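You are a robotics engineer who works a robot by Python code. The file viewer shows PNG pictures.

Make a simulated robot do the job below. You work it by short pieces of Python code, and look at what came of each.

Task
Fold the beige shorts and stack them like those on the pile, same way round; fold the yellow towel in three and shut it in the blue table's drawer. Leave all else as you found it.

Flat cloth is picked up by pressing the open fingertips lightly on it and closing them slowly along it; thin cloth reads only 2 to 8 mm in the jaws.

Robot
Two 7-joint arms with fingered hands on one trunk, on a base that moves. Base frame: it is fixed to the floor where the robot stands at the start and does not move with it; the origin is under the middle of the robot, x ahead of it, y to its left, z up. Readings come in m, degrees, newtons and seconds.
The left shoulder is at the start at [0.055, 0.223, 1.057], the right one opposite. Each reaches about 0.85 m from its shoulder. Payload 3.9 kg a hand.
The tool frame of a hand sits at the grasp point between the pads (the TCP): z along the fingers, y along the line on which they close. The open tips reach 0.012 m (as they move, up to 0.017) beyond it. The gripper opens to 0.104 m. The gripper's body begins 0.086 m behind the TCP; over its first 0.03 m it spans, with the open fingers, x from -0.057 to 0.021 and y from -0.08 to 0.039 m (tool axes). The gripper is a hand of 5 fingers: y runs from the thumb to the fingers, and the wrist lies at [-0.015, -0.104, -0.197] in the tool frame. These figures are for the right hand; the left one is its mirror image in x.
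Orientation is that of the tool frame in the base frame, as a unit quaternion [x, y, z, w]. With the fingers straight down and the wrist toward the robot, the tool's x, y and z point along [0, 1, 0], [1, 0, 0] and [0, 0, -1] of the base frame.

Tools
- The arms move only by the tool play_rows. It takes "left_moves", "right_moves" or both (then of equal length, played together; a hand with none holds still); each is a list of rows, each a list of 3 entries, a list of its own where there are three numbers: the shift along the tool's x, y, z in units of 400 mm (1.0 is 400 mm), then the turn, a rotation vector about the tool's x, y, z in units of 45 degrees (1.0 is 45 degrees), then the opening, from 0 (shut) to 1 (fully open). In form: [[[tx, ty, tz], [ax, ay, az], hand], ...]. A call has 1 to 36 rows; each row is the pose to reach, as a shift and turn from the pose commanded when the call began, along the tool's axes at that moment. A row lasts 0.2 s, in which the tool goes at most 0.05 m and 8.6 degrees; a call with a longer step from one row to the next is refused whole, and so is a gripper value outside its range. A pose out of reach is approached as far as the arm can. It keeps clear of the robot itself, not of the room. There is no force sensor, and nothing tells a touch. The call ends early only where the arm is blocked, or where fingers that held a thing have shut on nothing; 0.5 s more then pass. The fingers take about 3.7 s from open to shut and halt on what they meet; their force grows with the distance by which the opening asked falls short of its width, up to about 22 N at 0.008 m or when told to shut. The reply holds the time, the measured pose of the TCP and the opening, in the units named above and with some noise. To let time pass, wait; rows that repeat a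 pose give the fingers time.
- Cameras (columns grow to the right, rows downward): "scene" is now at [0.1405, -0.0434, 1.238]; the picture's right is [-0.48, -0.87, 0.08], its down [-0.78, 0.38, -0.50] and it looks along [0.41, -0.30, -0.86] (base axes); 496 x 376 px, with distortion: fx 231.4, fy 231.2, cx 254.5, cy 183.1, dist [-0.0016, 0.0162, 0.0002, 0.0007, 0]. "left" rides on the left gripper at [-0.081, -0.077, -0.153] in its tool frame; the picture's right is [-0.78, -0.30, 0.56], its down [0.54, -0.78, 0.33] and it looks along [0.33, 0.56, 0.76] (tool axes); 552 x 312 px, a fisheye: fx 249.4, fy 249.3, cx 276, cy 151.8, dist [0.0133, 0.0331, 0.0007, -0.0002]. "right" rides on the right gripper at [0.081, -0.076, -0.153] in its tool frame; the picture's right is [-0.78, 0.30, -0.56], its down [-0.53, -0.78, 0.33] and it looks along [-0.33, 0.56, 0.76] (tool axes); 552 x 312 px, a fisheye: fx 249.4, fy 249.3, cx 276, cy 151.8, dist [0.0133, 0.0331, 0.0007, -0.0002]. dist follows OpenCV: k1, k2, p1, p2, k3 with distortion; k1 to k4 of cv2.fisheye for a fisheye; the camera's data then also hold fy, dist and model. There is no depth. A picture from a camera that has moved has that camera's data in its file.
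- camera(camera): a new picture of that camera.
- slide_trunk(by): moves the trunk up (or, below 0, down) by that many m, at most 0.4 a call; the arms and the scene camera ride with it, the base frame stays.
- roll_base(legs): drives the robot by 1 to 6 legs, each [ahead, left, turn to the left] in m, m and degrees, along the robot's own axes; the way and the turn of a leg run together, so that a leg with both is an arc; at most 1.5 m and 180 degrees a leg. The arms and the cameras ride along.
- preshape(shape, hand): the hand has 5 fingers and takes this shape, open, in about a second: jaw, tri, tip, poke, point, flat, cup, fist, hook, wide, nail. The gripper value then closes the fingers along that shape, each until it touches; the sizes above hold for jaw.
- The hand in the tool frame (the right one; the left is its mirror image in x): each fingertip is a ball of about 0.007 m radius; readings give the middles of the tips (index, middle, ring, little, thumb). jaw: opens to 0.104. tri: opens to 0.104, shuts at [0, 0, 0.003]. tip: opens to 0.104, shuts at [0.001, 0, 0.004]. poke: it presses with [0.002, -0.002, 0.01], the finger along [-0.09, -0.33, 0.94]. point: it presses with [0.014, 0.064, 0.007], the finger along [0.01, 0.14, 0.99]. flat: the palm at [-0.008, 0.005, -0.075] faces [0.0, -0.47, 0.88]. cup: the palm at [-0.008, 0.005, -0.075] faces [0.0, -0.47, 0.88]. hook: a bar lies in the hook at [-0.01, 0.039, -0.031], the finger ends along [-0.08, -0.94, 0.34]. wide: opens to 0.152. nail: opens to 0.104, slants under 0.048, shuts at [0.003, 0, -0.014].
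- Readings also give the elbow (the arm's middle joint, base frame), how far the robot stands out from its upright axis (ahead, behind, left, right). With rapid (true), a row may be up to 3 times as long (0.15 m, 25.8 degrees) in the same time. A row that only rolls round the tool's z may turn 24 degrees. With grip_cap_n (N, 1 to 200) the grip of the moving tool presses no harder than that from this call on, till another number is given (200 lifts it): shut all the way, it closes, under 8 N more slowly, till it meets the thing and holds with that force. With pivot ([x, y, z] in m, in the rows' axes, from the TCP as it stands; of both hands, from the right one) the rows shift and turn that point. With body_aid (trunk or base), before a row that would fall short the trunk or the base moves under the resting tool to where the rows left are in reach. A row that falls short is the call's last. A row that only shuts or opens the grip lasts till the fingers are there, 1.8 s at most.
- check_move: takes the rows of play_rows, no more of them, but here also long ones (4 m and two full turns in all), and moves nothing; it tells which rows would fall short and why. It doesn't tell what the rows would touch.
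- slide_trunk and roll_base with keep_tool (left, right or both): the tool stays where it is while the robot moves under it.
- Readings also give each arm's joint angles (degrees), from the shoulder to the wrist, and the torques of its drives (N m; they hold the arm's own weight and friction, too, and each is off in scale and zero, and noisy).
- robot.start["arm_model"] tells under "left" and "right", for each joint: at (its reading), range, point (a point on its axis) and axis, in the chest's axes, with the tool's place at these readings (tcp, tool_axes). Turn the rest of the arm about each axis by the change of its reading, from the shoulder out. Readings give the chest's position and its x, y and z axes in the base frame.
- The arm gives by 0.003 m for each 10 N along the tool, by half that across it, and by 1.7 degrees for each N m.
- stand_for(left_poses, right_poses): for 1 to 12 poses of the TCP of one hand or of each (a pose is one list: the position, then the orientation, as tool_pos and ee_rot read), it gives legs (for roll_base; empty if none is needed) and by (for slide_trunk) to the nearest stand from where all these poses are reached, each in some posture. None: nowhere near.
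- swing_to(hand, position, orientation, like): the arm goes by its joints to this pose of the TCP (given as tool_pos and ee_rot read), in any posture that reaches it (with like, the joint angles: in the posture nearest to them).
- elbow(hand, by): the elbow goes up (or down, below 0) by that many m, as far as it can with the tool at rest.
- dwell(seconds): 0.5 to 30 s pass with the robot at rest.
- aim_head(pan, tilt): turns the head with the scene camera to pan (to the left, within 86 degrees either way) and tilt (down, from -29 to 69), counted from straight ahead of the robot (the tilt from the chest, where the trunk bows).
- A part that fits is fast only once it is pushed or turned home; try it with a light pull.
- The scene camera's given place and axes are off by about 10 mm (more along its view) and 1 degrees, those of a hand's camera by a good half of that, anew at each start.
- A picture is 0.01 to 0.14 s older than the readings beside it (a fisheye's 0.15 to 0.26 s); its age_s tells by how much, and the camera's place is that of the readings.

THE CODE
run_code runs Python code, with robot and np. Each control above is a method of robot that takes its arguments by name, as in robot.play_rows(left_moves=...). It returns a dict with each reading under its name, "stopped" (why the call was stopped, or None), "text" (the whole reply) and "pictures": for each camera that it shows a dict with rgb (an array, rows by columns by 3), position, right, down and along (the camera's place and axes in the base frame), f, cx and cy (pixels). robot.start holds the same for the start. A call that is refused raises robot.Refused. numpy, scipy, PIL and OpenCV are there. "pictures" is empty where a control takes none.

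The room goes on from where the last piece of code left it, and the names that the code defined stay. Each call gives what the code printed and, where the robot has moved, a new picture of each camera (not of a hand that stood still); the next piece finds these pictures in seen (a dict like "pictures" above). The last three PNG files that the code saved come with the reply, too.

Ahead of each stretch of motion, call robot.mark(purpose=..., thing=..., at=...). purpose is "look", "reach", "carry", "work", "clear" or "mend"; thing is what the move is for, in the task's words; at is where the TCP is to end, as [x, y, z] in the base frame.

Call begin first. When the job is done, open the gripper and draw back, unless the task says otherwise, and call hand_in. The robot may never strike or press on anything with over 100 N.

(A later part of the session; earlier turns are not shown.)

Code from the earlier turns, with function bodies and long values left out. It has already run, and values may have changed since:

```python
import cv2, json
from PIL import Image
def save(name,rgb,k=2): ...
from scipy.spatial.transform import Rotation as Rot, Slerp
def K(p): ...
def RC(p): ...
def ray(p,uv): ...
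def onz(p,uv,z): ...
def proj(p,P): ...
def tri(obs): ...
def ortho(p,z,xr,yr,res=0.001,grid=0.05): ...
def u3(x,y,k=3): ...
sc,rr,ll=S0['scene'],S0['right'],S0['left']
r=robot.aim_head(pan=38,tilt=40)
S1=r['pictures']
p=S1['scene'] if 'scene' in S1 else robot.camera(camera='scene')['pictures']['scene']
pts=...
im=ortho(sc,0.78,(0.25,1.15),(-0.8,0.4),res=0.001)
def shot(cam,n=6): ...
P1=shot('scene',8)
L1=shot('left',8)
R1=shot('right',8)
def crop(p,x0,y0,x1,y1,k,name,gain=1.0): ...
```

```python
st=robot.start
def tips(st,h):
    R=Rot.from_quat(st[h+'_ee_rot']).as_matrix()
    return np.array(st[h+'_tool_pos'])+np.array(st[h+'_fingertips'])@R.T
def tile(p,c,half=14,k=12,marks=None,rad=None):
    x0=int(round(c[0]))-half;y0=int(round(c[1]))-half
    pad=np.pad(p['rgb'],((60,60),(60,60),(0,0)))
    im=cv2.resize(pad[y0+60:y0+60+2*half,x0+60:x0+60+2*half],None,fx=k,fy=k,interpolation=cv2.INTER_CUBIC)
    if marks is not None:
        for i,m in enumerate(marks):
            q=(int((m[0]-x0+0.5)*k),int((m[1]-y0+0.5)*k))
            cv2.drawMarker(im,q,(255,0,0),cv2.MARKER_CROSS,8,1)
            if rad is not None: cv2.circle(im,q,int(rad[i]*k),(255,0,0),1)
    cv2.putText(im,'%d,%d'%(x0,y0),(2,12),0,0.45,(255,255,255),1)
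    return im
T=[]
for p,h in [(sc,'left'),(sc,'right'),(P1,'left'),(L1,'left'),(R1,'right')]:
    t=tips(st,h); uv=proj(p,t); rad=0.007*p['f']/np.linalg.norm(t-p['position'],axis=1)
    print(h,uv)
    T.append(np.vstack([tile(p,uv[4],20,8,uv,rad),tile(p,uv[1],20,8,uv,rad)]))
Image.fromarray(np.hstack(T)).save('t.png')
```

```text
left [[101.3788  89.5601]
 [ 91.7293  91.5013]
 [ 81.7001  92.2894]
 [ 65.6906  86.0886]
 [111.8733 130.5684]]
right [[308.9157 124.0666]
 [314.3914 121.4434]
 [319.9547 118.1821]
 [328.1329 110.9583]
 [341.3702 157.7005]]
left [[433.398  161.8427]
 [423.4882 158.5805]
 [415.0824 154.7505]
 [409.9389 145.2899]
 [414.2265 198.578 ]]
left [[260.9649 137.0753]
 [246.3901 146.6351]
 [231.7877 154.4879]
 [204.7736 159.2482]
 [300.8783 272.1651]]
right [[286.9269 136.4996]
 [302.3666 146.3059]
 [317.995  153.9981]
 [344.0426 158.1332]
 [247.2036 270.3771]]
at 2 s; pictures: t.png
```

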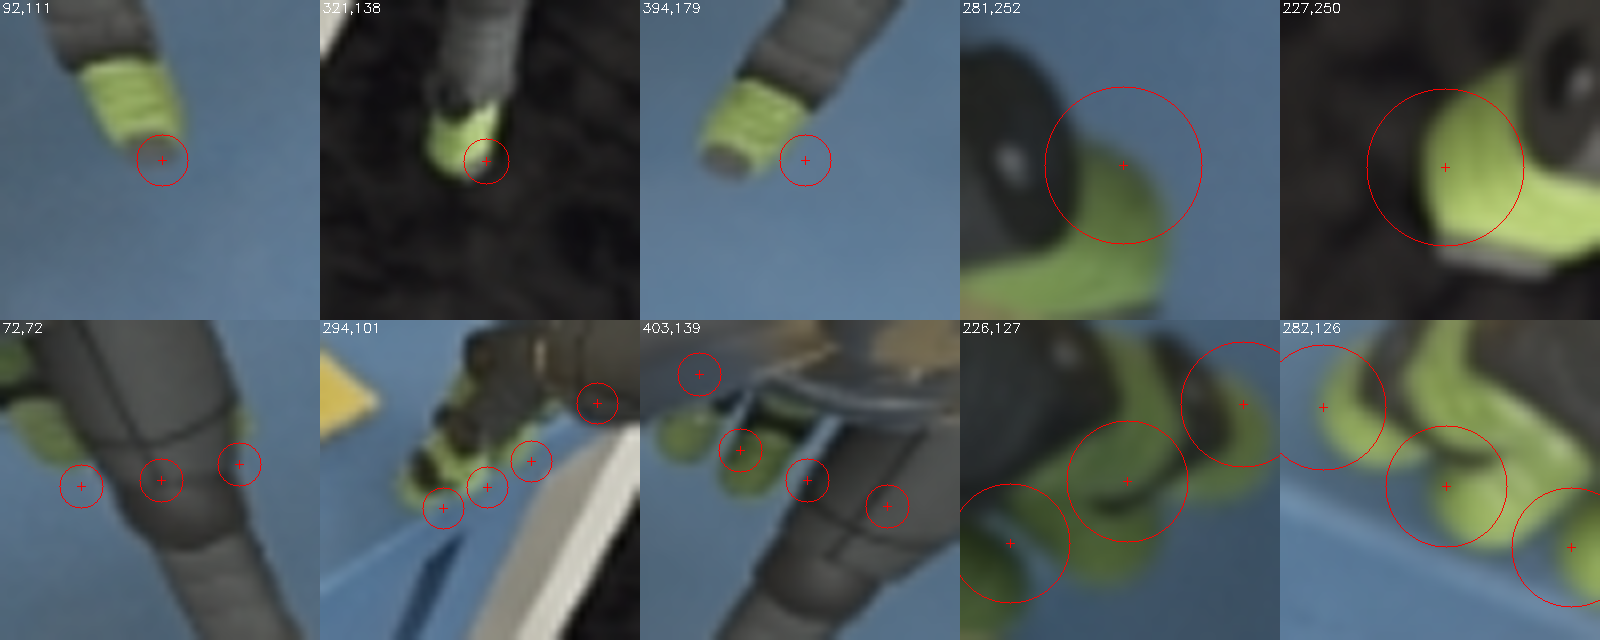

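```python
from scipy.optimize import least_squares
sc['cam']='scene'; ll['cam']='left'; rr['cam']='right'
CAL={c:np.zeros(6) for c in('scene','left','right')}
def cor(p,cal=None):
    d=(cal or CAL)[p['cam']]; q=dict(p); R=RC(p)
    U,_,Vt=np.linalg.svd(R); R=U@Vt
    q['position']=np.array(p['position'])+R@d[:3]
    R2=R@Rot.from_rotvec(d[3:]).as_matrix()
    q['right'],q['down'],q['along']=R2.T
    return q
tl,tr_=tips(st,'left'),tips(st,'right')
known=[(sc,tl[4],(110,128),1.2),(sc,tr_[4],(338.3,156.5),1.2),(P1,tl[4],(405.4,197.3),1.2),(P1,tl[2],(407.9,153.1),1.2),(P1,tl[1],(415.6,157.3),1.2),(sc,tl[2],(78.4,85.5),2),(sc,tr_[0],(306.9,121.1),1.5),
(ll,tl[4],(298.6,279),2.5),(ll,tl[0],(257.4,142.1),2),(ll,tl[1],(244,152.5),2),(rr,tr_[4],(252.8,272.6),2.5),(rr,tr_[0],(293.8,137),2),(rr,tr_[1],(308,147.4),2)]
feat={k:(v,0.0 if k.startswith('spot') else 0.003,0.0005 if k.startswith('spot') else 0.003) for k,v in pts.items()}
feat['shN']=([(sc,u3(425,693)),(P1,u3(1030,850))],0.003,0.003)
feat['knob']=([(sc,u3(776,524)),(rr,u3(406,396))],None,None)
feat['drL']=([(sc,u3(566,676)),(P1,u3(1108,953))],None,None)
feat['foot']=([(sc,u3(826,635)),(rr,u3(578,668))],'floor',0.005)
def bundle(feat,known,verbose=True,h0=0.79):
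    names=list(feat); x0=np.r_[CAL['scene'],CAL['left'],CAL['right'],h0]
    for n in names:
        v,dz,s=feat[n]
        X=onz(v[0][0],v[0][1],h0)[0] if isinstance(dz,float) else tri(v)[0]
        x0=np.r_[x0,X]
    sg=np.r_[.006,.006,.01,[np.radians(.7)]*3]
    def res(x):
        cal={'scene':x[:6],'left':x[6:12],'right':x[12:18]};h=x[18];out=[x[:6]/sg,x[6:12]/(sg*.6),x[12:18]/(sg*.6)]
        cache={}
        def C(p):
            if id(p) not in cache: cache[id(p)]=cor(p,cal)
            return cache[id(p)]
        for p,X,uv,s in known: out.append((proj(C(p),X)[0]-uv)/s)
        for i,n in enumerate(names):
            v,dz,s=feat[n];X=x[19+3*i:22+3*i]
            for p,uv in v: out.append((proj(C(p),X)[0]-uv)/0.6)
            if isinstance(dz,float): out.append([(X[2]-h-dz)/s])
            elif dz=='floor': out.append([X[2]/s])
        return np.concatenate(out)
    o=least_squares(res,x0,loss='soft_l1',f_scale=2,x_scale=0.01)
    cov=np.linalg.pinv(o.jac.T@o.jac);x=o.x
    cal={'scene':x[:6],'left':x[6:12],'right':x[12:18]}
    if verbose:
        print('cost',o.cost,'h',x[18],'+-',cov[18,18]**.5)
        for c in cal: print(c,cal[c][:3],np.degrees(cal[c][3:]))
        for i,n in enumerate(names):
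            X=x[19+3*i:22+3*i]; print(n,X,[np.round(proj(cor(p,cal),X)[0]-uv,1).tolist() for p,uv in feat[n][0]])
        print([np.round(proj(cor(p,cal),X)[0]-uv,1).tolist() for p,X,uv,s in known])
    return cal,x[18],{n:x[19+3*i:22+3*i] for i,n in enumerate(names)}
CAL,H,FX=bundle(feat,known)
```

```text
Traceback (most recent call last):
  File "code7", line 40, in bundle
    o=least_squares(res,x0,loss='soft_l1',f_scale=2,x_scale=0.01)
  File "code7", line 36, in res
    for p,uv in v: out.append((proj(C(p),X)[0]-uv)/0.6)
                                    ~^^^
  File "code7", line 31, in C
    if id(p) not in cache: cache[id(p)]=cor(p,cal)
                                        ~~~^^^^^^^
  File "code7", line 6, in cor
    d=(cal or CAL)[p['cam']]; q=dict(p); R=RC(p)
                   ~^^^^^^^
KeyError: 'cam'
at 2 s; pictures: none, as the robot has not moved
```

```python
for k,(v,a,b) in feat.items():
    for p,uv in v: p.setdefault('cam','scene')
CAL,H,FX=bundle(feat,known)
```

```text
cost 16.693118761518228 h 0.8004555958946337 +- 0.0021273383872844847
scene [-0.0012 -0.0002 -0.008 ] [-0.823   0.8981 -0.6383]
left [ 0.0023 -0.0056  0.0017] [-0.1022  0.0738 -0.3427]
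right [-0.0025 -0.0016 -0.0024] [-0.1483 -0.6378  0.347 ]
spot1 [ 0.5542 -0.0516  0.8004] [[0.0, 0.0], [-0.1, 0.1], [0.2, -0.1]]
spot2 [ 0.4323 -0.1034  0.8004] [[-0.1, 0.0], [0.1, -0.0], [0.0, -0.0]]
tNL [ 0.4112 -0.1299  0.8024] [[-0.0, 0.5], [0.2, -0.4], [-0.3, -0.2], [-0.1, 0.1]]
sh1 [0.6115 0.1086 0.8015] [[0.2, -0.1], [-0.2, 0.1], [0.1, -0.1]]
sh2 [0.6805 0.1247 0.8015] [[0.1, -0.3], [-0.1, 0.2]]
st1 [ 0.5076 -0.1064  0.8035] [[0.1, -0.2], [-0.3, 0.1], [0.2, 0.3]]
st2 [ 0.6577 -0.0803  0.8037] [[-0.3, 0.4], [0.1, -0.1], [0.1, -0.2]]
tFL [ 0.8893 -0.0267  0.8038] [[-0.5, 0.0], [0.4, -0.1]]
st1r [ 0.5737 -0.3978  0.8054] [[-0.2, -0.4], [-0.2, 0.2]]
st2r [ 0.7224 -0.3732  0.8063] [[-0.5, 0.2], [0.1, 0.3]]
shN [0.3378 0.0447 0.8048] [[0.3, -0.3], [-0.5, -0.0]]
knob [ 0.3934 -0.2509  0.7129] [[0.2, 0.4], [0.1, -0.2]]
drL [ 0.3634 -0.0337  0.6636] [[0.0, 0.1], [0.1, -0.1]]
foot [ 0.475  -0.4978  0.0002] [[-0.0, 0.1], [0.1, -0.0]]
[[0.4, -1.9], [-1.4, -0.6], [0.7, -0.7], [0.3, 0.9], [0.6, 0.5], [1.2, 1.6], [-1.2, 1.1], [-1.6, 1.0], [1.1, 0.5], [-0.2, -0.5], [2.3, -2.2], [-1.2, 0.8], [-0.2, -0.0]]
at 2 s; pictures: none, as the robot has not moved
```

```python
cs,c1,cl,cr=cor(sc),cor(P1),cor(L1),cor(R1)
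# front edge (highlight line)
E=np.vstack([onz(cs,[u3(20,1007),u3(545,640),u3(925,375)],H),onz(c1,[u3(1480,1085),u3(700,742),u3(200,545),u3(90,500)],H),onz(cr,[u3(10,104),u3(850,440)],H)])
print(E)
a=np.polyfit(E[:,1],E[:,0],1); print(a,np.degrees(np.arctan(-a[0])))
B=onz(c1,[u3(497,228),u3(800,263),u3(1130,305)],H); print(B, np.degrees(np.arctan(-np.polyfit(B[:,1],B[:,0],1)[0])))
TH=np.arctan(-a[0])
def T2B(P):
    P=np.array(P,float); c,s=np.cos(TH),np.sin(TH); return P@np.array([[c,s,0],[-s,c,0],[0,0,1]])
def B2T(P):
    P=np.array(P,float); c,s=np.cos(TH),np.sin(TH); return P@np.array([[c,s,0],[-s,c,0],[0,0,1]]).T
def tf(p):
    q=cor(p)
    for k in('position','right','down','along'): q[k]=B2T(q[k])
    return q
print(B2T(E),B2T(B))
for k in FX: print(k,B2T(FX[k]))
Image.fromarray(ortho(tf(P1),H+0.002,(0.25,1.1),(-0.3,1.15))).save('o1.png')
Image.fromarray(ortho(tf(sc),H+0.002,(0.25,1.1),(-0.8,0.3))).save('o0.png')
Image.fromarray(ortho(tf(L1),H+0.002,(0.25,1.1),(-0.6,0.4))).save('o2.png')
```

```text
[[ 0.2714  0.2527  0.8005]
 [ 0.3401 -0.032   0.8005]
 [ 0.4303 -0.4115  0.8005]
 [ 0.3634 -0.1685  0.8005]
 [ 0.2745  0.2629  0.8005]
 [ 0.146   0.8098  0.8005]
 [ 0.1074  0.9868  0.8005]
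 [ 0.3603 -0.1094  0.8005]
 [ 0.4292 -0.3924  0.8005]]
[-0.231   0.3333] 13.00815230006407
[[0.7729 1.1467 0.8005]
 [0.9103 0.6283 0.8005]
 [1.0094 0.2092 0.8005]] 14.185706409590624
[[ 0.3214  0.1851  0.8005]
 [ 0.3242 -0.1077  0.8005]
 [ 0.3267 -0.4978  0.8005]
 [ 0.3161 -0.246   0.8005]
 [ 0.3266  0.1944  0.8005]
 [ 0.3246  0.7561  0.8005]
 [ 0.3268  0.9373  0.8005]
 [ 0.3264 -0.1877  0.8005]
 [ 0.3298 -0.4789  0.8005]] [[ 1.0112  0.9433  0.8005]
 [ 1.0283  0.4072  0.8005]
 [ 1.0306 -0.0233  0.8005]]
spot1 [ 0.5283 -0.175   0.8004]
spot2 [ 0.398  -0.198   0.8004]
tNL [ 0.3714 -0.2192  0.8024]
sh1 [ 0.6203 -0.0318  0.8015]
sh2 [ 0.6911 -0.0317  0.8015]
st1 [ 0.4706 -0.2179  0.8035]
st2 [ 0.6228 -0.2262  0.8037]
tFL [ 0.8605 -0.2262  0.8038]
st1r [ 0.4695 -0.5168  0.8054]
st2r [ 0.6198 -0.5262  0.8063]
shN [ 0.3392 -0.0325  0.8048]
knob [ 0.3269 -0.333   0.7129]
drL [ 0.3465 -0.1146  0.6636]
foot [ 0.3507 -0.592   0.0002]
at 2 s; pictures: o1.png, o0.png, o2.png
```

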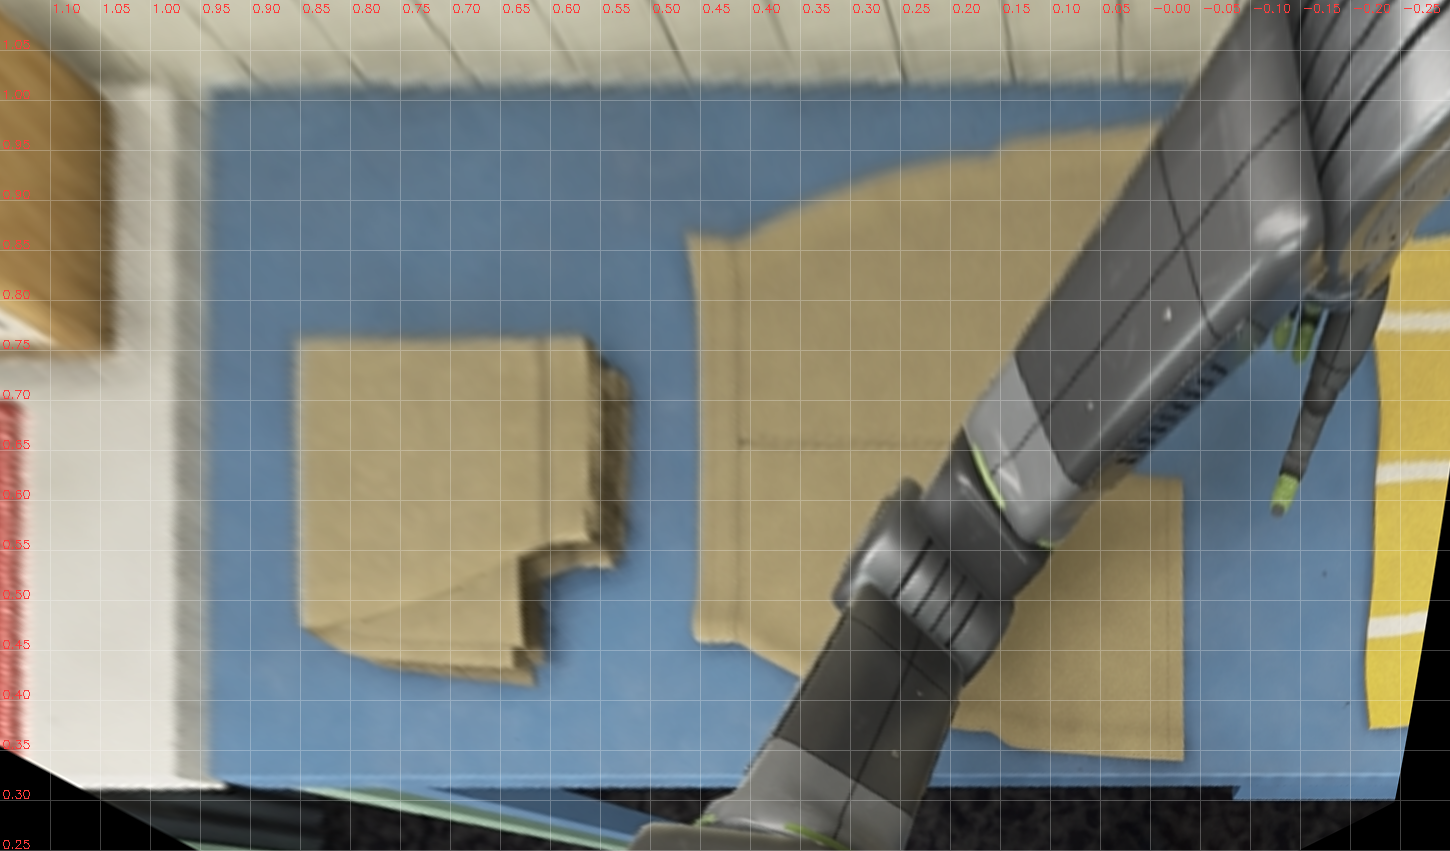

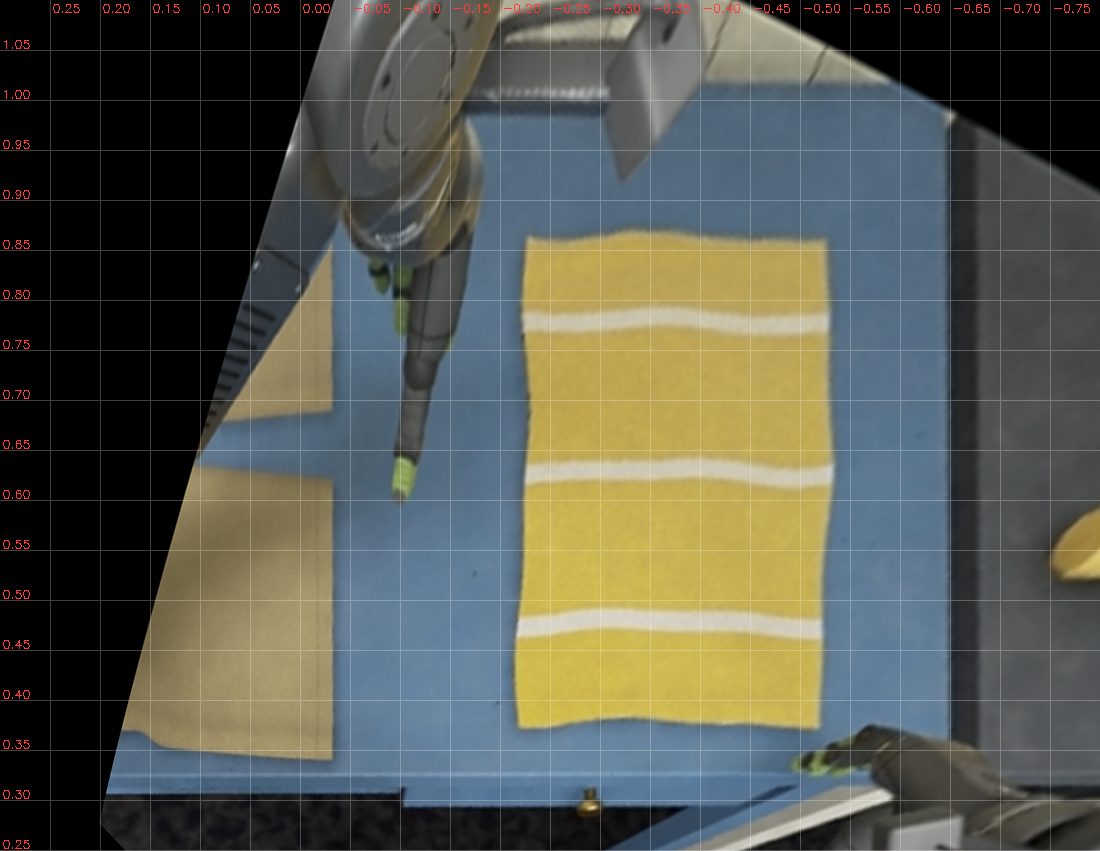

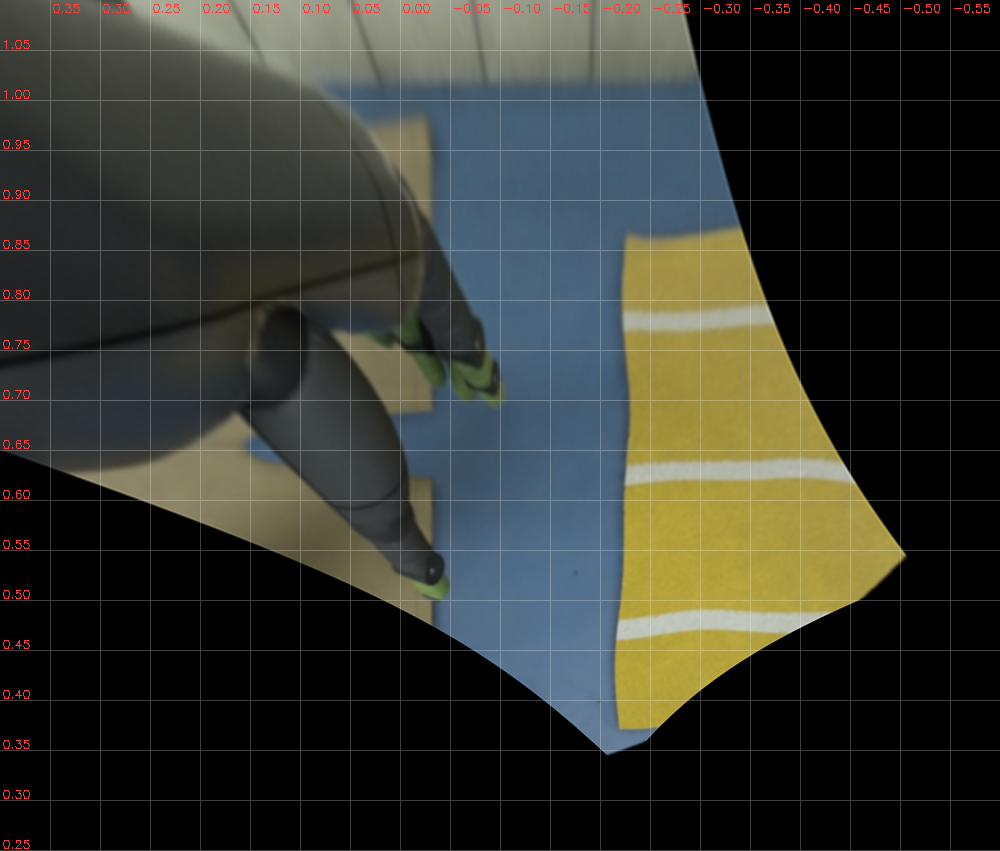

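```python
def Rdown(yaw=0,pitch=0,roll=0):
    # table frame; yaw: tool y turned left from +u; pitch: fingers lean toward tool +y; roll about tool y
    R0=np.array([[0,1,0],[1,0,0],[0,0,-1.]]).T
    return Rot.from_euler('z',yaw,degrees=True).as_matrix()@R0@Rot.from_euler('x',-pitch,degrees=True).as_matrix()@Rot.from_euler('y',roll,degrees=True).as_matrix()
RTB=Rot.from_euler('z',TH).as_matrix()
def poseB(P,R): return [float(x) for x in np.r_[T2B(P),Rot.from_matrix(RTB@R).as_quat()]]
print(Rdown(0,20)[:,2])
for name,Lp,Rp in [
 ('far only',[poseB([0.85,0.42,0.815],Rdown())],[poseB([0.965,0.01,0.815],Rdown())]),
 ('far+near',[poseB([0.85,0.42,0.815],Rdown()),poseB([0.47,0.42,0.825],Rdown(0,30))],[poseB([0.965,0.01,0.815],Rdown()),poseB([0.36,0.01,0.825],Rdown(0,30))]),
 ('far+near0',[poseB([0.85,0.42,0.815],Rdown()),poseB([0.47,0.42,0.825],Rdown(0,0))],[poseB([0.965,0.01,0.815],Rdown()),poseB([0.36,0.01,0.825],Rdown(0,0))]),
 ]:
    r=robot.stand_for(left_poses=Lp,right_poses=Rp); print(name,r['text'])
# base and chest outline
print(B2T(onz(cs,[u3(720,838),u3(600,872),u3(490,1020),u3(850,915)],0.25)), onz(cs,[u3(720,838),u3(600,872),u3(490,1020),u3(850,915)],0.25))
print(tri([(cs,u3(818,922)),(cr,u3(162,870))]),tri([(cs,u3(727,868)),(cr,u3(151,717))]),tri([(cs,u3(604,909)),(c1,u3(810,1087))]))
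```

```text
[ 0.342   0.     -0.9397]
far only legs: [[0.225, 0.225, 0.0], [0.0, 0.0, 15.0]]
by: 0.0
far+near legs: [[0.3, 0.3, 0.0], [0.0, 0.0, 15.0]]
by: 0.2
far+near0 legs: [[0.3, 0.3, 0.0], [0.0, 0.0, 15.0]]
by: 0.2
[[ 0.1887 -0.1743  0.25  ]
 [ 0.2588 -0.0324  0.25  ]
 [ 0.2143  0.1507  0.25  ]
 [ 0.0083 -0.2412  0.25  ]] [[ 0.2231 -0.1274  0.25  ]
 [ 0.2594  0.0267  0.25  ]
 [ 0.1749  0.1951  0.25  ]
 [ 0.0624 -0.2331  0.25  ]]
(array([ 0.0769, -0.1906,  0.258 ]), [0.001051194602060399, 0.0010511946020604456]) (array([ 0.1861, -0.1189,  0.2506]), [0.00019523383851879566, 0.00019523383851884922]) (array([0.1819, 0.0584, 0.5613]), [0.04587941502532323, 0.04587941502532322])
at 2 s; pictures: scene
```

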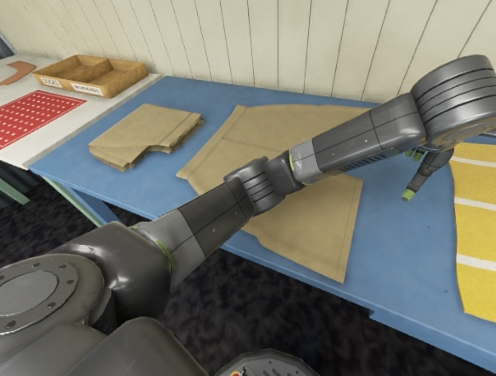

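```python
ST=r0=dict(robot.start)
def rel(st,h,Pb,Rb,op,P0=None,R0=None):
    P0=np.array(st[h+'_tool_pos']) if P0 is None else P0
    R0=Rot.from_quat(st[h+'_ee_rot']).as_matrix() if R0 is None else R0
    return [(R0.T@(np.array(Pb)-P0)/0.4).tolist(),(Rot.from_matrix(R0.T@Rb).as_rotvec()/(np.pi/4)).tolist(),float(op)]
for x in (0.70,0.74,0.78,0.82,0.86,0.90,0.95):
    r=robot.check_move(right_moves=[rel(ST,'right',[x,-0.22,0.815],Rdown(),1)])
    print(x,r['text'].replace('\n',' | '))
print(onz(cs,[u3(640,1115),u3(900,920),u3(1130,770),u3(1200,760)],0.8))
print(ray(cs,[u3(640,1115),u3(900,920),u3(1130,770),u3(1200,760)]),cs['position'])
print(onz(c1,[u3(450,952),u3(520,1000),u3(620,1110)],0.8))
```

```text
0.7 every row is in reach | right fingertips at the last pose, as now bent (base frame): [[0.757, -0.213, 0.813], [0.758, -0.23, 0.812], [0.758, -0.247, 0.816], [0.756, -0.262, 0.835], [0.64, -0.219, 0.814]]
0.74 every row is in reach | right fingertips at the last pose, as now bent (base frame): [[0.797, -0.213, 0.813], [0.798, -0.23, 0.812], [0.798, -0.247, 0.816], [0.796, -0.262, 0.835], [0.68, -0.219, 0.814]]
0.78 every row is in reach | right fingertips at the last pose, as now bent (base frame): [[0.837, -0.213, 0.813], [0.838, -0.23, 0.812], [0.838, -0.247, 0.816], [0.836, -0.262, 0.835], [0.72, -0.219, 0.814]]
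0.82 right hand would fall short: row 1 (row 1: the arm is stretched; short by 0.032 m and 0.0 degrees; the last pose is in reach with the trunk moved by -0.1 m; with body_aid the robot looks for a place from which the rows are in reach) | right fingertips at the last pose, as now bent (base frame): [[0.877, -0.213, 0.813], [0.878, -0.23, 0.812], [0.878, -0.247, 0.816], [0.876, -0.262, 0.835], [0.76, -0.219, 0.814]]
0.86 right hand would fall short: row 1 (row 1: the arm is stretched; short by 0.074 m and 0.0 degrees; no clear posture reaches the last pose from here; it does with the base 0.1 m ahead and 0.0 to the left and the trunk moved by -0.15; with body_aid the robot looks for a place from which the rows are in reach) | right fingertips at the last pose, as now bent (base frame): [[0.917, -0.213, 0.813], [0.918, -0.23, 0.812], [0.918, -0.247, 0.816], [0.916, -0.262, 0.835], [0.8, -0.219, 0.814]]
0.9 right hand would fall short: row 1 (row 1: the arm is stretched; short by 0.117 m and 0.0 degrees; no clear posture reaches the last pose from here; it does with the base 0.1 m ahead and 0.0 to the left and the trunk moved by -0.15; with body_aid the robot looks for a place from which the rows are in reach) | right fingertips at the last pose, as now bent (base frame): [[0.957, -0.213, 0.813], [0.958, -0.23, 0.812], [0.958, -0.247, 0.816], [0.956, -0.262, 0.835], [0.84, -0.219, 0.814]]
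0.95 right hand would fall short: row 1 (row 1: the arm is stretched; short by 0.168 m and 0.0 degrees; no clear posture reaches the last pose from here; it does with the base 0.2 m ahead and 0.0 to the left and the trunk moved by -0.15; with body_aid the robot looks for a place from which the rows are in reach) | right fingertips at the last pose, as now bent (base frame): [[1.007, -0.213, 0.813], [1.008, -0.23, 0.812], [1.008, -0.247, 0.816], [1.006, -0.262, 0.835], [0.89, -0.219, 0.814]]
[[ 0.0811  0.0138  0.8   ]
 [ 0.0881 -0.1507  0.8   ]
 [ 0.0866 -0.3357  0.8   ]
 [ 0.0689 -0.384   0.8   ]]
[[-0.1259  0.1192 -0.9849]
 [-0.1082 -0.24   -0.9647]
 [-0.0957 -0.5509 -0.8291]
 [-0.1219 -0.607  -0.7853]] [ 0.138  -0.04    1.2449]
[[0.0817 0.2984 0.8   ]
 [0.0919 0.2433 0.8   ]
 [0.0929 0.1607 0.8   ]]
at 2 s; pictures: scene
```

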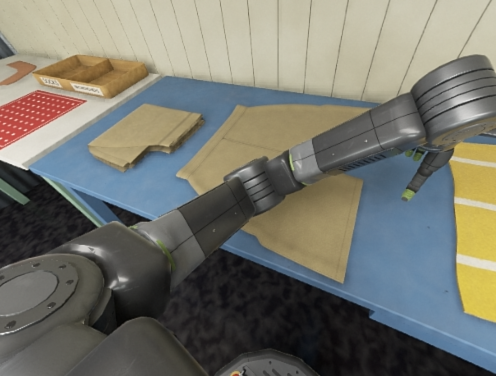

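```python
AM=robot.start['arm_model']
def fk(h,q,full=False):
    m=AM[h]; R=np.eye(3); t=np.zeros(3); pts=[];axs=[]
    for i in range(7):
        a=np.array(m['axis'][i]);a=a/np.linalg.norm(a);p=np.array(m['point'][i])
        pts.append(R@p+t);axs.append(R@a)
        Ri=Rot.from_rotvec(a*np.radians(q[i]-m['at'][i])).as_matrix()
        t=R@(p-Ri@p)+t; R=R@Ri
    P=R@np.array(m['tcp'])+t; Rt=R@np.array(m['tool_axes']).T
    return (P,Rt,np.array(pts),np.array(axs)) if full else (P,Rt)
CH0=(np.array(ST['chest position']),np.array(ST['chest axes']).T)
def ik(h,P,R,q0,ch=CH0,wq=0.002):
    Pc=ch[1].T@(np.array(P)-ch[0]);Rc=ch[1].T@R; rg=np.array(AM[h]['range'])
    q0=np.clip(q0,rg[:,0]+1.01,rg[:,1]-1.01)
    def f(q):
        p,r=fk(h,q); return np.r_[(p-Pc)*100,Rot.from_matrix(r@Rc.T).as_rotvec()*20,(q-q0)*wq]
    o=least_squares(f,q0,bounds=(rg[:,0]+1,rg[:,1]-1),max_nfev=60)
    p,r,pts,_=fk(h,o.x,True)
    return o.x,np.linalg.norm(p-Pc),np.degrees(np.linalg.norm(Rot.from_matrix(r@Rc.T).as_rotvec())),ch[0]+ch[1]@pts[3]
rng=np.random.default_rng(0)
def sols(h,P,R,n=14,ch=CH0):
    rg=np.array(AM[h]['range']);out=[]
    for i in range(n):
        q,e,a,el=ik(h,P,R,rng.uniform(rg[:,0],rg[:,1])*0.8,ch)
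        if e<0.003 and a<1.5: out.append((q,el,np.min(np.minimum(q-rg[:,0],rg[:,1]-q))))
    out.sort(key=lambda x:-x[2]); return out
for h,P,R in [('right',[0.76,-0.21,0.815],Rdown()),('right',[0.44,-0.21,0.83],Rdown()),('right',[0.44,-0.21,0.83],Rdown(0,20)),('left',[0.65,0.21,0.815],Rdown()),('left',[0.55,0.21,0.83],Rdown(0,20))]:
    print(h,P)
    for q,el,m in sols(h,P,R)[:5]: print('  ',np.round(q),el,round(m))
```

```text
right [0.76, -0.21, 0.815]
   [ 78.  12. -34.  42.  28. -68.  14.] [ 0.3626 -0.2796  0.9564] 35
   [ 75.   5. -14.  42.  12. -70.   6.] [ 0.3617 -0.2484  0.9419] 28
   [ 105.   18. -122.   42.   99.  -41.   29.] [ 0.3719 -0.3062  1.0816] 25
   [ 104.   18. -118.   42.  -84.   42. -150.] [ 0.3715 -0.3092  1.076 ] 22
   [  95.   21.  -92.   42. -107.   52. -152.] [ 0.3684 -0.3193  1.036 ] 20
right [0.44, -0.21, 0.83]
   [ 126.   57. -128.  134.   50.  -64.   89.] [ 0.2313 -0.4897  1.132 ] 10
   [ 79.  62. -74. 134.  47. -83.  71.] [ 0.2175 -0.5032  1.0032] 10
   [-42. 130.  37. 134.  50. -55.  97.] [ 0.2372 -0.4648  1.1845] 10
   [  33.   24.  -13.  134.   21. -114.   28.] [ 0.1958 -0.3504  0.7891] 1
   [  33.   24.  -13.  134.   21. -114.   28.] [ 0.1959 -0.3505  0.7892] 1
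right [0.44, -0.21, 0.83]
left [0.65, 0.21, 0.815]
   [ 102.   40. -102.   85.   62.  -56.   56.] [0.3187 0.419  1.0645] 45
   [ 102.   40. -102.   85.   62.  -56.   56.] [0.3187 0.419  1.0646] 45
   [ 103.   40. -104.   85.   63.  -55.   57.] [0.3191 0.4183 1.0688] 43
   [ 72.  35. -55.  85.  42. -76.  39.] [0.3074 0.398  0.94  ] 39
   [ 106.   39. -109.   85.   65.  -52.   58.] [0.3203 0.4153 1.082 ] 38
left [0.55, 0.21, 0.83]
   [ 73.  57. -74. 123.  21. -69.  73.] [0.2323 0.4871 0.9748] 21
   [ 93.  58. -98. 123.  22. -65.  85.] [0.2461 0.4892 1.0337] 21
   [ 58.  53. -56. 123.  20. -73.  63.] [0.2211 0.4749 0.9271] 21
   [ 50.  49. -47. 123.  18. -75.  57.] [0.2141 0.4618 0.897 ] 21
   [ 31.  23. -15. 123.   9. -83.  24.] [0.1879 0.3453 0.7827] 21
at 2 s; pictures: none, as the robot has not moved
```

```python
from scipy.interpolate import PchipInterpolator, CubicSpline
def upd(r):
    global ST
    ST={k:v for k,v in r.items() if k not in('pictures',)}
    return r
def cur(h):
    return B2T(ST[h+'_tool_pos']), RTB.T@Rot.from_quat(ST[h+'_ee_rot']).as_matrix()
def baseT():
    b=ST['robot x, y, heading']; p=B2T([b[0],b[1],0]); return np.array([p[0],p[1],b[2]-np.degrees(TH)])
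CMD={h:[*cur(h),1.0] for h in('left','right')}
def sync(h=None):
    for k in ([h] if h else ['left','right']): CMD[k][0],CMD[k][1]=cur(k)
def angles(R):
    y=R[:,1];z=R[:,2]
    e=Rot.from_matrix(np.array([[0,1,0],[1,0,0],[0,0,-1.]])@R).as_euler('ZXY',degrees=True)
    return np.round([-e[0],-e[1],e[2]],1)
def show():
    print('t',ST['time'],'stopped',ST['stopped'],'base',baseT(),'trunk',ST['trunk travel left (down, up)'],'out',ST['stands out'])
    for h in('left','right'):
        P,R=cur(h); tp=B2T(tips(ST,h))
        print(h,P,angles(R),'err',np.round((P-CMD[h][0])*1000,1),'open',ST[h+'_opening'],'elbow',B2T(ST[h+'_elbow']),'q',ST[h+'_joint angles'],'tq',ST[h+'_joint torques'])
        print('    tips',ST[h+'_fingertips'],'low',np.round(tp[:,2]-0.007,4))
def ease(n,a=0.25):
    # trapezoid speed profile, n samples ending at 1
    t=(np.arange(n*20)+.5)/(n*20); v=np.minimum(1,np.minimum(t,1-t)/a+0.15); s=np.cumsum(v)/v.sum()
    return s[19::20]
def path(h,keys,n,ts=None,a=0.25,start=None):
    # keys: list of (P,R,open) after the present command; smooth curve through them
    k=[tuple(start or CMD[h])]+list(keys)
    P=np.array([x[0] for x in k],float);Rs=Rot.from_matrix(np.array([x[1] for x in k]));O=np.array([x[2] for x in k],float)
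    if ts is None:
        d=np.linalg.norm(np.diff(P,axis=0),axis=1)+0.15*(Rs[:-1].inv()*Rs[1:]).magnitude()+1e-4; ts=np.r_[0,np.cumsum(d)]/d.sum()
    else: ts=np.r_[0,ts]
    s=np.clip(ease(n,a),0,1)
    return list(zip(PchipInterpolator(ts,P)(s),Slerp(ts,Rs)(np.minimum(s,ts[-1])).as_matrix(),np.interp(s,ts,O)))
def rows(h,pl):
    P0,R0,_=CMD[h]
    return [[(R0.T@(np.array(P)-P0)/0.4).tolist(),(Rot.from_matrix(R0.T@R).as_rotvec()/(np.pi/4)).tolist(),float(np.clip(o,0,1))] for P,R,o in pl]
def steps(h,pl):
    k=[CMD[h]]+list(pl)
    return max(np.linalg.norm(np.array(a[0])-b[0]) for a,b in zip(k,k[1:])), max(np.degrees(Rot.from_matrix(a[1].T@b[1]).magnitude()) for a,b in zip(k,k[1:]))
def check(L=None,R=None):
    kw={}
    if L is not None: kw['left_moves']=rows('left',L)
    if R is not None: kw['right_moves']=rows('right',R)
    t=robot.check_move(**kw)['text'].split('\n'); t=[x for x in t if 'fingertips' not in x]
    print('check:',t,[np.round(steps(h,p),3).tolist() for h,p in(('left',L),('right',R)) if p is not None])
    return t[0].startswith('every row')
def play(L=None,R=None,quiet=False,**kw):
    if L is not None: kw['left_moves']=rows('left',L)
    if R is not None: kw['right_moves']=rows('right',R)
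    r=upd(robot.play_rows(**kw))
    for h,p in(('left',L),('right',R)):
        if p is not None:
            CMD[h]=[np.array(p[-1][0],float),np.array(p[-1][1]),p[-1][2]]
    if r['stopped']:
        print('STOPPED',r['stopped']); print(r['text'][:600])
    if not quiet: show()
    return r
def mark(purpose,thing,P): robot.mark(purpose=purpose,thing=thing,at=[float(x) for x in T2B(P)])
def leg_to(u,v,hd):
    b=baseT(); th=np.radians(hd-b[2]); c,s=np.cos(np.radians(b[2])),np.sin(np.radians(b[2]))
    d=np.array([[c,s],[-s,c]])@(np.array([u,v])-b[:2])
    if abs(th)>1e-4:
        V=np.array([[np.sin(th),-(1-np.cos(th))],[1-np.cos(th),np.sin(th)]])/th; d=np.linalg.solve(V,d)
    return [float(d[0]),float(d[1]),float(np.degrees(th))]
def drive(*legs,**kw):
    r=upd(robot.roll_base(legs=list(legs),**kw)); sync(); show(); return r
upd(r0); sync()
Rr=RTB.T@Rdown()
L=path('left',[(B2T([0.60,0.21,0.91]),Rr,0.42)],12)
R=path('right',[(B2T([0.43,-0.35,0.90]),Rr,0.8),(B2T([0.68,-0.21,0.91]),Rr,0.42)],12)
for i in range(12):
    o=max(0.42,1-0.054*(i+1)); L[i]=(L[i][0],L[i][1],o); R[i]=(R[i][0],R[i][1],o)
if check(L,R):
    mark('reach','beige shorts',[0.955,0.005,0.815])
    play(L,R)
```

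```text
check: ['every row is in reach'] [[0.02, 0.023], [0.041, 0.042]]
t 5.3 stopped None base [  0.0011  -0.0001 -13.2082] trunk [-0.181, 0.211] out [0.74, 0.42, 0.48, 0.47]
left [0.631  0.0704 0.9111] [-13.2  -0.2  -0. ] err [-0.8  0.8  1.1] open 0.0429 elbow [0.3892 0.3165 0.94  ] q [70.9, 34.0, -38.2, 98.9, 41.7, -97.6, 36.7] tq [19.24, 2.51, 7.51, 2.16, -0.43, 0.48, 0.0]
    tips [[-0.0065, 0.029, 0.0041], [0.011, 0.0284, 0.0038], [0.0268, 0.0301, 0.0001], [0.0427, 0.0312, -0.012], [0.0004, -0.0292, 0.002]] low [0.8999 0.9002 0.9039 0.916  0.9022]
right [ 0.6156 -0.3565  0.9112] [-13.    0.1  -0.1] err [0.4 1.1 1.2] open 0.0438 elbow [ 0.2262 -0.4515  1.151 ] q [-59.9, 146.4, 63.7, 76.4, 83.3, -53.0, 48.2] tq [16.78, 1.84, 5.5, -2.6, -0.38, 0.48, -0.09]
    tips [[0.0055, 0.0289, 0.0039], [-0.0115, 0.0286, 0.0044], [-0.0274, 0.0301, 0.0003], [-0.0431, 0.0312, -0.0117], [-0.0006, -0.0304, 0.0032]] low [0.9003 0.8999 0.904  0.916  0.901 ]
at 5 s; pictures: scene, right, left
```

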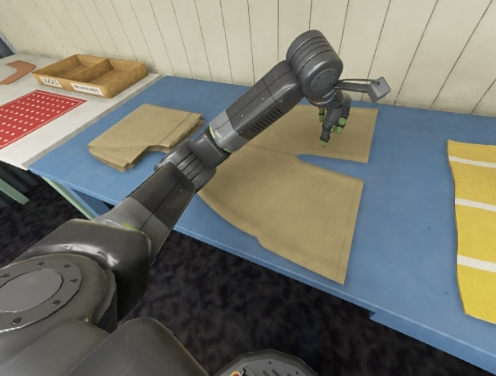

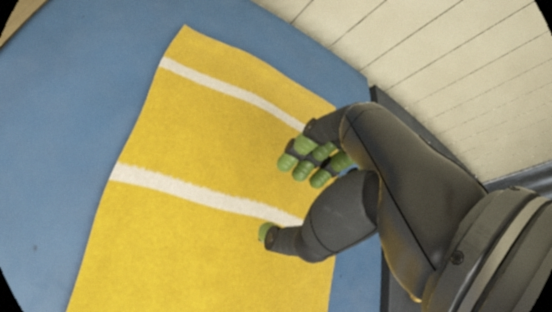

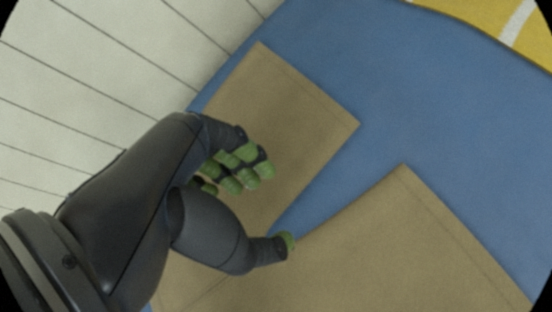

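```python
Pl=shot('scene',6); Ll=shot('left',6); Rl=shot('right',6); STl=dict(ST)
def chest(): return (np.array(ST['chest position']),np.array(ST['chest axes']).T)
check(R=[(B2T([0.76,-0.21,0.815]),Rr,0.42)])
q0=np.array(ST['right_joint angles'])
for x in (0.70,):
  for like in ([80,25,-50,70,40,-70,30],[100,30,-100,70,80,-50,40],[120,30,-120,70,85,-50,45]):
    q,e,a,el=ik('right',[x,-0.21,0.93],Rdown(),np.array(like,float),chest())
    print(np.round(q),e,el)
    print(np.round([chest()[0]+chest()[1]@fk('right',q0+(q-q0)*s)[0] for s in np.linspace(0,1,7)],2).T)
Image.fromarray(ortho(tf(Pl),H+0.002,(0.25,1.1),(-0.3,0.6))).save('o1.png')
```

```text
check: ['right hand would fall short: row 1 (row 1: joint 1, 2 at its end (1 is at the shoulder); short by 0.104 m and 0.0 degrees; another posture of the arm reaches the last pose; with body_aid the robot looks for a place from which the rows are in reach)'] [[0.124, 0.0]]
[ 86.  26. -49.  69.  45. -84.  28.] 8.929699768925252e-07 [ 0.3515 -0.3536  1.0016]
[[ 0.68  0.63  0.5   0.44  0.5   0.63  0.7 ]
 [-0.21 -0.51 -0.69 -0.73 -0.61 -0.42 -0.21]
 [ 0.91  1.04  1.02  0.89  0.78  0.8   0.93]]
[ 112.   33. -100.   69.   78.  -61.   41.] 9.215740345458447e-07 [ 0.3363 -0.3819  1.1186]
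[[ 0.68  0.63  0.49  0.46  0.55  0.65  0.7 ]
 [-0.21 -0.51 -0.69 -0.69 -0.53 -0.34 -0.21]
 [ 0.91  1.03  0.99  0.85  0.77  0.81  0.93]]
[ 121.   30. -118.   69.   90.  -53.   42.] 8.828515242300425e-07 [ 0.3313 -0.3703  1.1582]
[[ 0.68  0.62  0.49  0.47  0.57  0.65  0.7 ]
 [-0.21 -0.52 -0.69 -0.66 -0.48 -0.3  -0.21]
 [ 0.91  1.03  0.97  0.82  0.75  0.8   0.93]]
at 5 s; pictures: scene, o1.png
```

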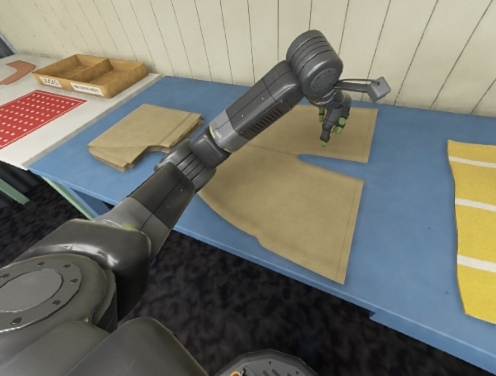

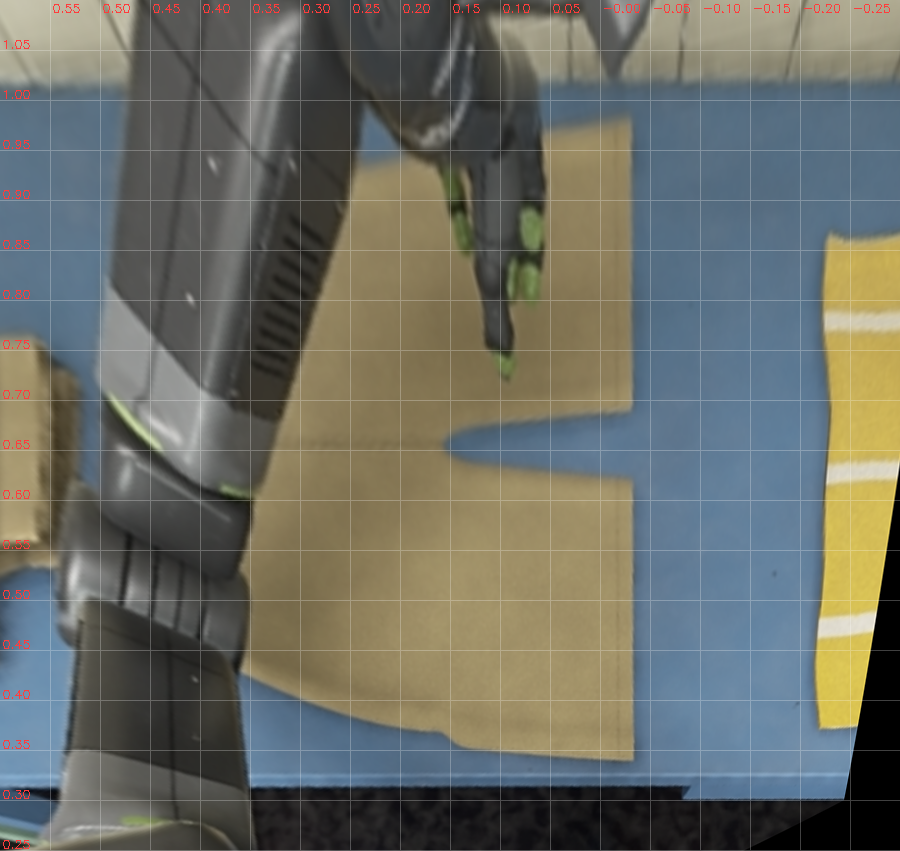

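```python
def track(h,q,poses,ch=None):
    out=[]
    for P,R in poses:
        q,e,a,el=ik(h,P,R,q,ch or CH0,wq=0.004); out.append((q,e,a,el))
    return out
def swing_sim(h,qa,qb,ch=None,n=9):
    ch=ch or CH0; o=[]
    for s in np.linspace(0,1,n):
        p,r,pts,_=fk(h,qa+(qb-qa)*s,True); p=ch[0]+ch[1]@p; r=ch[1]@r
        o.append(np.r_[p,np.degrees(np.arccos(-r[2,2]))/100,(ch[0]+ch[1]@pts[3])[2]])
    return np.round(np.array(o).T,2)
tr=track('right',q0,[(np.array([0.68,-0.21,0.91])*(1-s)+s*np.array([0.43,-0.571,0.91]),Rdown(-13*s)) for s in np.linspace(0,1,12)])
qa=tr[-1][0]; print(np.round(qa),tr[-1][1:])
for P in ([0.50,-0.50,0.95],[0.58,-0.40,0.95],[0.66,-0.28,0.95]):
  for like in ([10,50,0,90,40,-80,30],[40,40,-20,90,40,-80,30],[70,40,-50,90,40,-80,30]):
    q,e,a,el=ik('right',P,Rdown(),np.array(like,float))
    print(P,np.round(q),round(e,3),el); print(swing_sim('right',qa,q))
```

```text
[-44.  81.  68. 100.  78. -69.  15.] (np.float64(3.164576986851388e-06), np.float64(0.0013117636531090346), array([ 0.0321, -0.5492,  1.0299]))
[0.5, -0.5, 0.95] [ 47.  62.   2.  95.  62. -95.   3.] 0.0 [ 0.1657 -0.5129  0.9496]
[[ 0.43  0.42  0.42  0.42  0.43  0.44  0.46  0.48  0.5 ]
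 [-0.57 -0.58 -0.58 -0.58 -0.57 -0.56 -0.54 -0.52 -0.5 ]
 [ 0.91  0.91  0.91  0.9   0.9   0.9   0.91  0.93  0.95]
 [ 0.    0.01  0.01  0.02  0.03  0.03  0.03  0.02  0.  ]
 [ 1.03  1.01  1.    0.98  0.96  0.95  0.94  0.94  0.95]]
[0.5, -0.5, 0.95] [ 47.  64.   1.  95.  64. -94.   4.] 0.0 [ 0.1608 -0.5168  0.9555]
[[ 0.43  0.42  0.42  0.42  0.43  0.45  0.46  0.48  0.5 ]
 [-0.57 -0.58 -0.58 -0.58 -0.57 -0.56 -0.54 -0.52 -0.5 ]
 [ 0.91  0.91  0.91  0.9   0.9   0.9   0.91  0.93  0.95]
 [ 0.    0.01  0.01  0.02  0.03  0.03  0.03  0.02  0.  ]
 [ 1.03  1.01  1.    0.98  0.97  0.95  0.95  0.95  0.96]]
[0.5, -0.5, 0.95] [ 68.  82. -38.  95.  81. -74.  10.] 0.0 [ 0.1136 -0.5456  1.0402]
[[ 0.43  0.44  0.45  0.46  0.47  0.48  0.49  0.5   0.5 ]
 [-0.57 -0.56 -0.55 -0.54 -0.52 -0.51 -0.51 -0.5  -0.5 ]
 [ 0.91  0.91  0.9   0.91  0.91  0.92  0.93  0.94  0.95]
 [ 0.    0.02  0.03  0.04  0.04  0.03  0.03  0.02  0.  ]
 [ 1.03  1.02  1.02  1.01  1.01  1.02  1.02  1.03  1.04]]
[0.58, -0.4, 0.95] [  64.   44.  -12.   91.   46. -100.    9.] 0.0 [ 0.2608 -0.4486  0.936 ]
[[ 0.43  0.41  0.41  0.42  0.44  0.47  0.51  0.55  0.58]
 [-0.57 -0.59 -0.6  -0.59 -0.57 -0.53 -0.49 -0.45 -0.4 ]
 [ 0.91  0.9   0.88  0.86  0.85  0.85  0.86  0.9   0.95]
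 [ 0.    0.01  0.03  0.06  0.08  0.09  0.08  0.06  0.  ]
 [ 1.03  1.    0.97  0.94  0.91  0.9   0.9   0.91  0.94]]
[0.58, -0.4, 0.95] [ 65.  48. -17.  91.  51. -97.  12.] 0.0 [ 0.2513 -0.4631  0.949 ]
[[ 0.43  0.42  0.41  0.42  0.45  0.48  0.51  0.55  0.58]
 [-0.57 -0.59 -0.59 -0.58 -0.56 -0.52 -0.48 -0.44 -0.4 ]
 [ 0.91  0.9   0.88  0.86  0.85  0.85  0.87  0.9   0.95]
 [ 0.    0.02  0.04  0.06  0.09  0.1   0.09  0.06  0.  ]
 [ 1.03  1.    0.97  0.95  0.92  0.91  0.91  0.92  0.95]]
[0.58, -0.4, 0.95] [ 74.  58. -36.  91.  62. -87.  19.] 0.0 [ 0.2269 -0.4956  0.9938]
[[ 0.43  0.43  0.43  0.45  0.47  0.5   0.53  0.56  0.58]
 [-0.57 -0.58 -0.57 -0.56 -0.53 -0.5  -0.46 -0.43 -0.4 ]
 [ 0.91  0.9   0.88  0.87  0.86  0.87  0.88  0.91  0.95]
 [ 0.    0.03  0.05  0.08  0.1   0.1   0.09  0.06  0.  ]
 [ 1.03  1.01  0.99  0.96  0.95  0.94  0.95  0.96  0.99]]
[0.66, -0.28, 0.95] [ 74.  26. -22.  79.  32. -98.  14.] 0.0 [ 0.3346 -0.3578  0.9494]
[[ 0.43  0.4   0.4   0.41  0.45  0.51  0.57  0.62  0.66]
 [-0.57 -0.61 -0.62 -0.6  -0.56 -0.5  -0.42 -0.35 -0.28]
 [ 0.91  0.88  0.84  0.8   0.78  0.78  0.81  0.87  0.95]
 [ 0.    0.02  0.06  0.11  0.15  0.17  0.16  0.1   0.  ]
 [ 1.03  0.99  0.95  0.9   0.87  0.86  0.86  0.9   0.95]]
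[0.66, -0.28, 0.95] [ 76.  29. -28.  79.  38. -95.  18.] 0.0 [ 0.3298 -0.3759  0.9618]
[[ 0.43  0.41  0.4   0.42  0.46  0.52  0.58  0.63  0.66]
 [-0.57 -0.61 -0.61 -0.59 -0.55 -0.48 -0.42 -0.34 -0.28]
 [ 0.91  0.88  0.84  0.81  0.78  0.78  0.81  0.87  0.95]
 [ 0.    0.03  0.07  0.12  0.16  0.18  0.16  0.1   0.  ]
 [ 1.03  0.99  0.95  0.91  0.88  0.87  0.88  0.91  0.96]]
[0.66, -0.28, 0.95] [ 83.  37. -44.  79.  50. -88.  25.] 0.0 [ 0.3187 -0.4092  0.9963]
[[ 0.43  0.41  0.42  0.44  0.48  0.53  0.59  0.63  0.66]
 [-0.57 -0.59 -0.59 -0.56 -0.52 -0.46 -0.39 -0.33 -0.28]
 [ 0.91  0.88  0.84  0.81  0.79  0.8   0.83  0.88  0.95]
 [ 0.    0.04  0.1   0.15  0.19  0.2   0.17  0.11  0.  ]
 [ 1.03  1.    0.96  0.92  0.9   0.89  0.9   0.94  1.  ]]
at 5 s; pictures: none, as the robot has not moved
```

```python
mark('reach','beige shorts',[0.785,0.425,0.91])
upd(robot.aim_head(pan=0,tilt=42))
lg=leg_to(0.185,0.215,0); print(lg)
r=drive(lg,keep_tool='right'); print(r['text'][:300])
```

```text
[0.15828056381689604, 0.23529443039182474, 13.20815230006407]
t 13.0 stopped None base [0.1849 0.212  0.2918] trunk [-0.181, 0.21] out [0.66, 0.42, 0.47, 0.64]
left [0.7814 0.4228 0.9113] [ 0.2 -0.2  0. ] err [0. 0. 0.] open 0.0429 elbow [0.4902 0.6071 0.94  ] q [70.9, 33.9, -38.3, 98.5, 41.7, -97.4, 36.5] tq [18.88, 2.19, 7.47, 1.77, -0.48, 0.57, -0.03]
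    tips [[-0.0065, 0.029, 0.0041], [0.011, 0.0284, 0.0038], [0.0268, 0.0301, 0.0001], [0.0427, 0.0312, -0.012], [0.0004, -0.0292, 0.002]] low [0.9001 0.9004 0.9041 0.9162 0.9024]
right [ 0.6165 -0.3622  0.9109] [-12.8   0.1   0.1] err [0. 0. 0.] open 0.0438 elbow [ 0.2205 -0.3383  1.02  ] q [-33.7, 79.6, 59.8, 99.8, 76.2, -71.4, 14.2] tq [4.33, 12.38, 5.95, 0.56, -0.06, 0.82, -0.01]
    tips [[0.0055, 0.0289, 0.0039], [-0.0115, 0.0286, 0.0044], [-0.0274, 0.0301, 0.0003], [-0.0431, 0.0312, -0.0117], [-0.0006, -0.0304, 0.0032]] low [0.9    0.8995 0.9036 0.9156 0.9007]
time: 13.0
left_tool_pos: [0.6662, 0.5878, 0.9113]
left_ee_rot: [0.621, 0.784, -0.001, -0.001]
left_opening: 0.0429
left_shape: jaw
left_fingertips: [[-0.0065, 0.029, 0.0041], [0.011, 0.0284, 0.0038], [0.0268, 0.0301, 0.0001], [0.0427, 0.0312, -0.012], [0.0004, -0.0292, 0.002]]
left_joint angles: [7
at 13 s; pictures: scene, right, left
```

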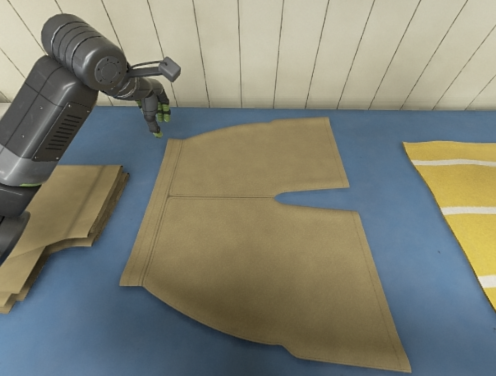

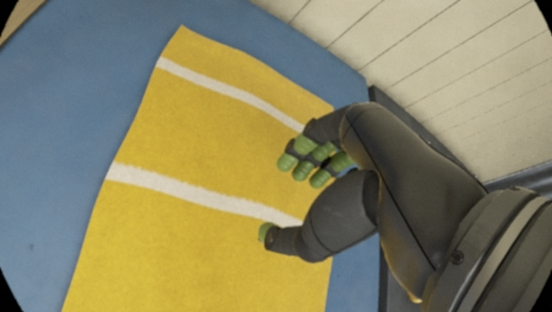

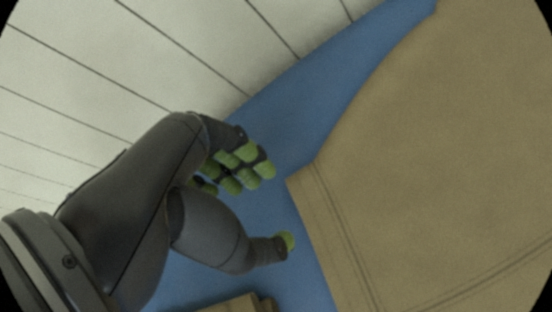

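```python
P2=shot('scene',8); L2=shot('left',8); R2=shot('right',4); ST2=dict(ST)
Image.fromarray(ortho(tf(P2),H+0.002,(0.3,1.05),(-0.35,0.85),res=0.0008)).save('o1.png')
Image.fromarray(ortho(tf(L2),H+0.002,(0.55,1.05),(0.05,0.65),res=0.0005)).save('o2.png')
Image.fromarray(ortho(tf(Ll),H+0.002,(0.55,1.05),(-0.3,0.3),res=0.0005)).save('o3.png')
R=path('right',[([0.70,-0.25,0.92],Rdown(-8),0.42),([0.93,-0.01,0.87],Rdown(),0.42),([0.955,0.005,0.815],Rdown(),0.42)],18)
check(R=R)
```

```text
check: ['every row is in reach'] [[0.041, 1.23]]
at 13 s; pictures: scene, o1.png, o2.png, o3.png
```

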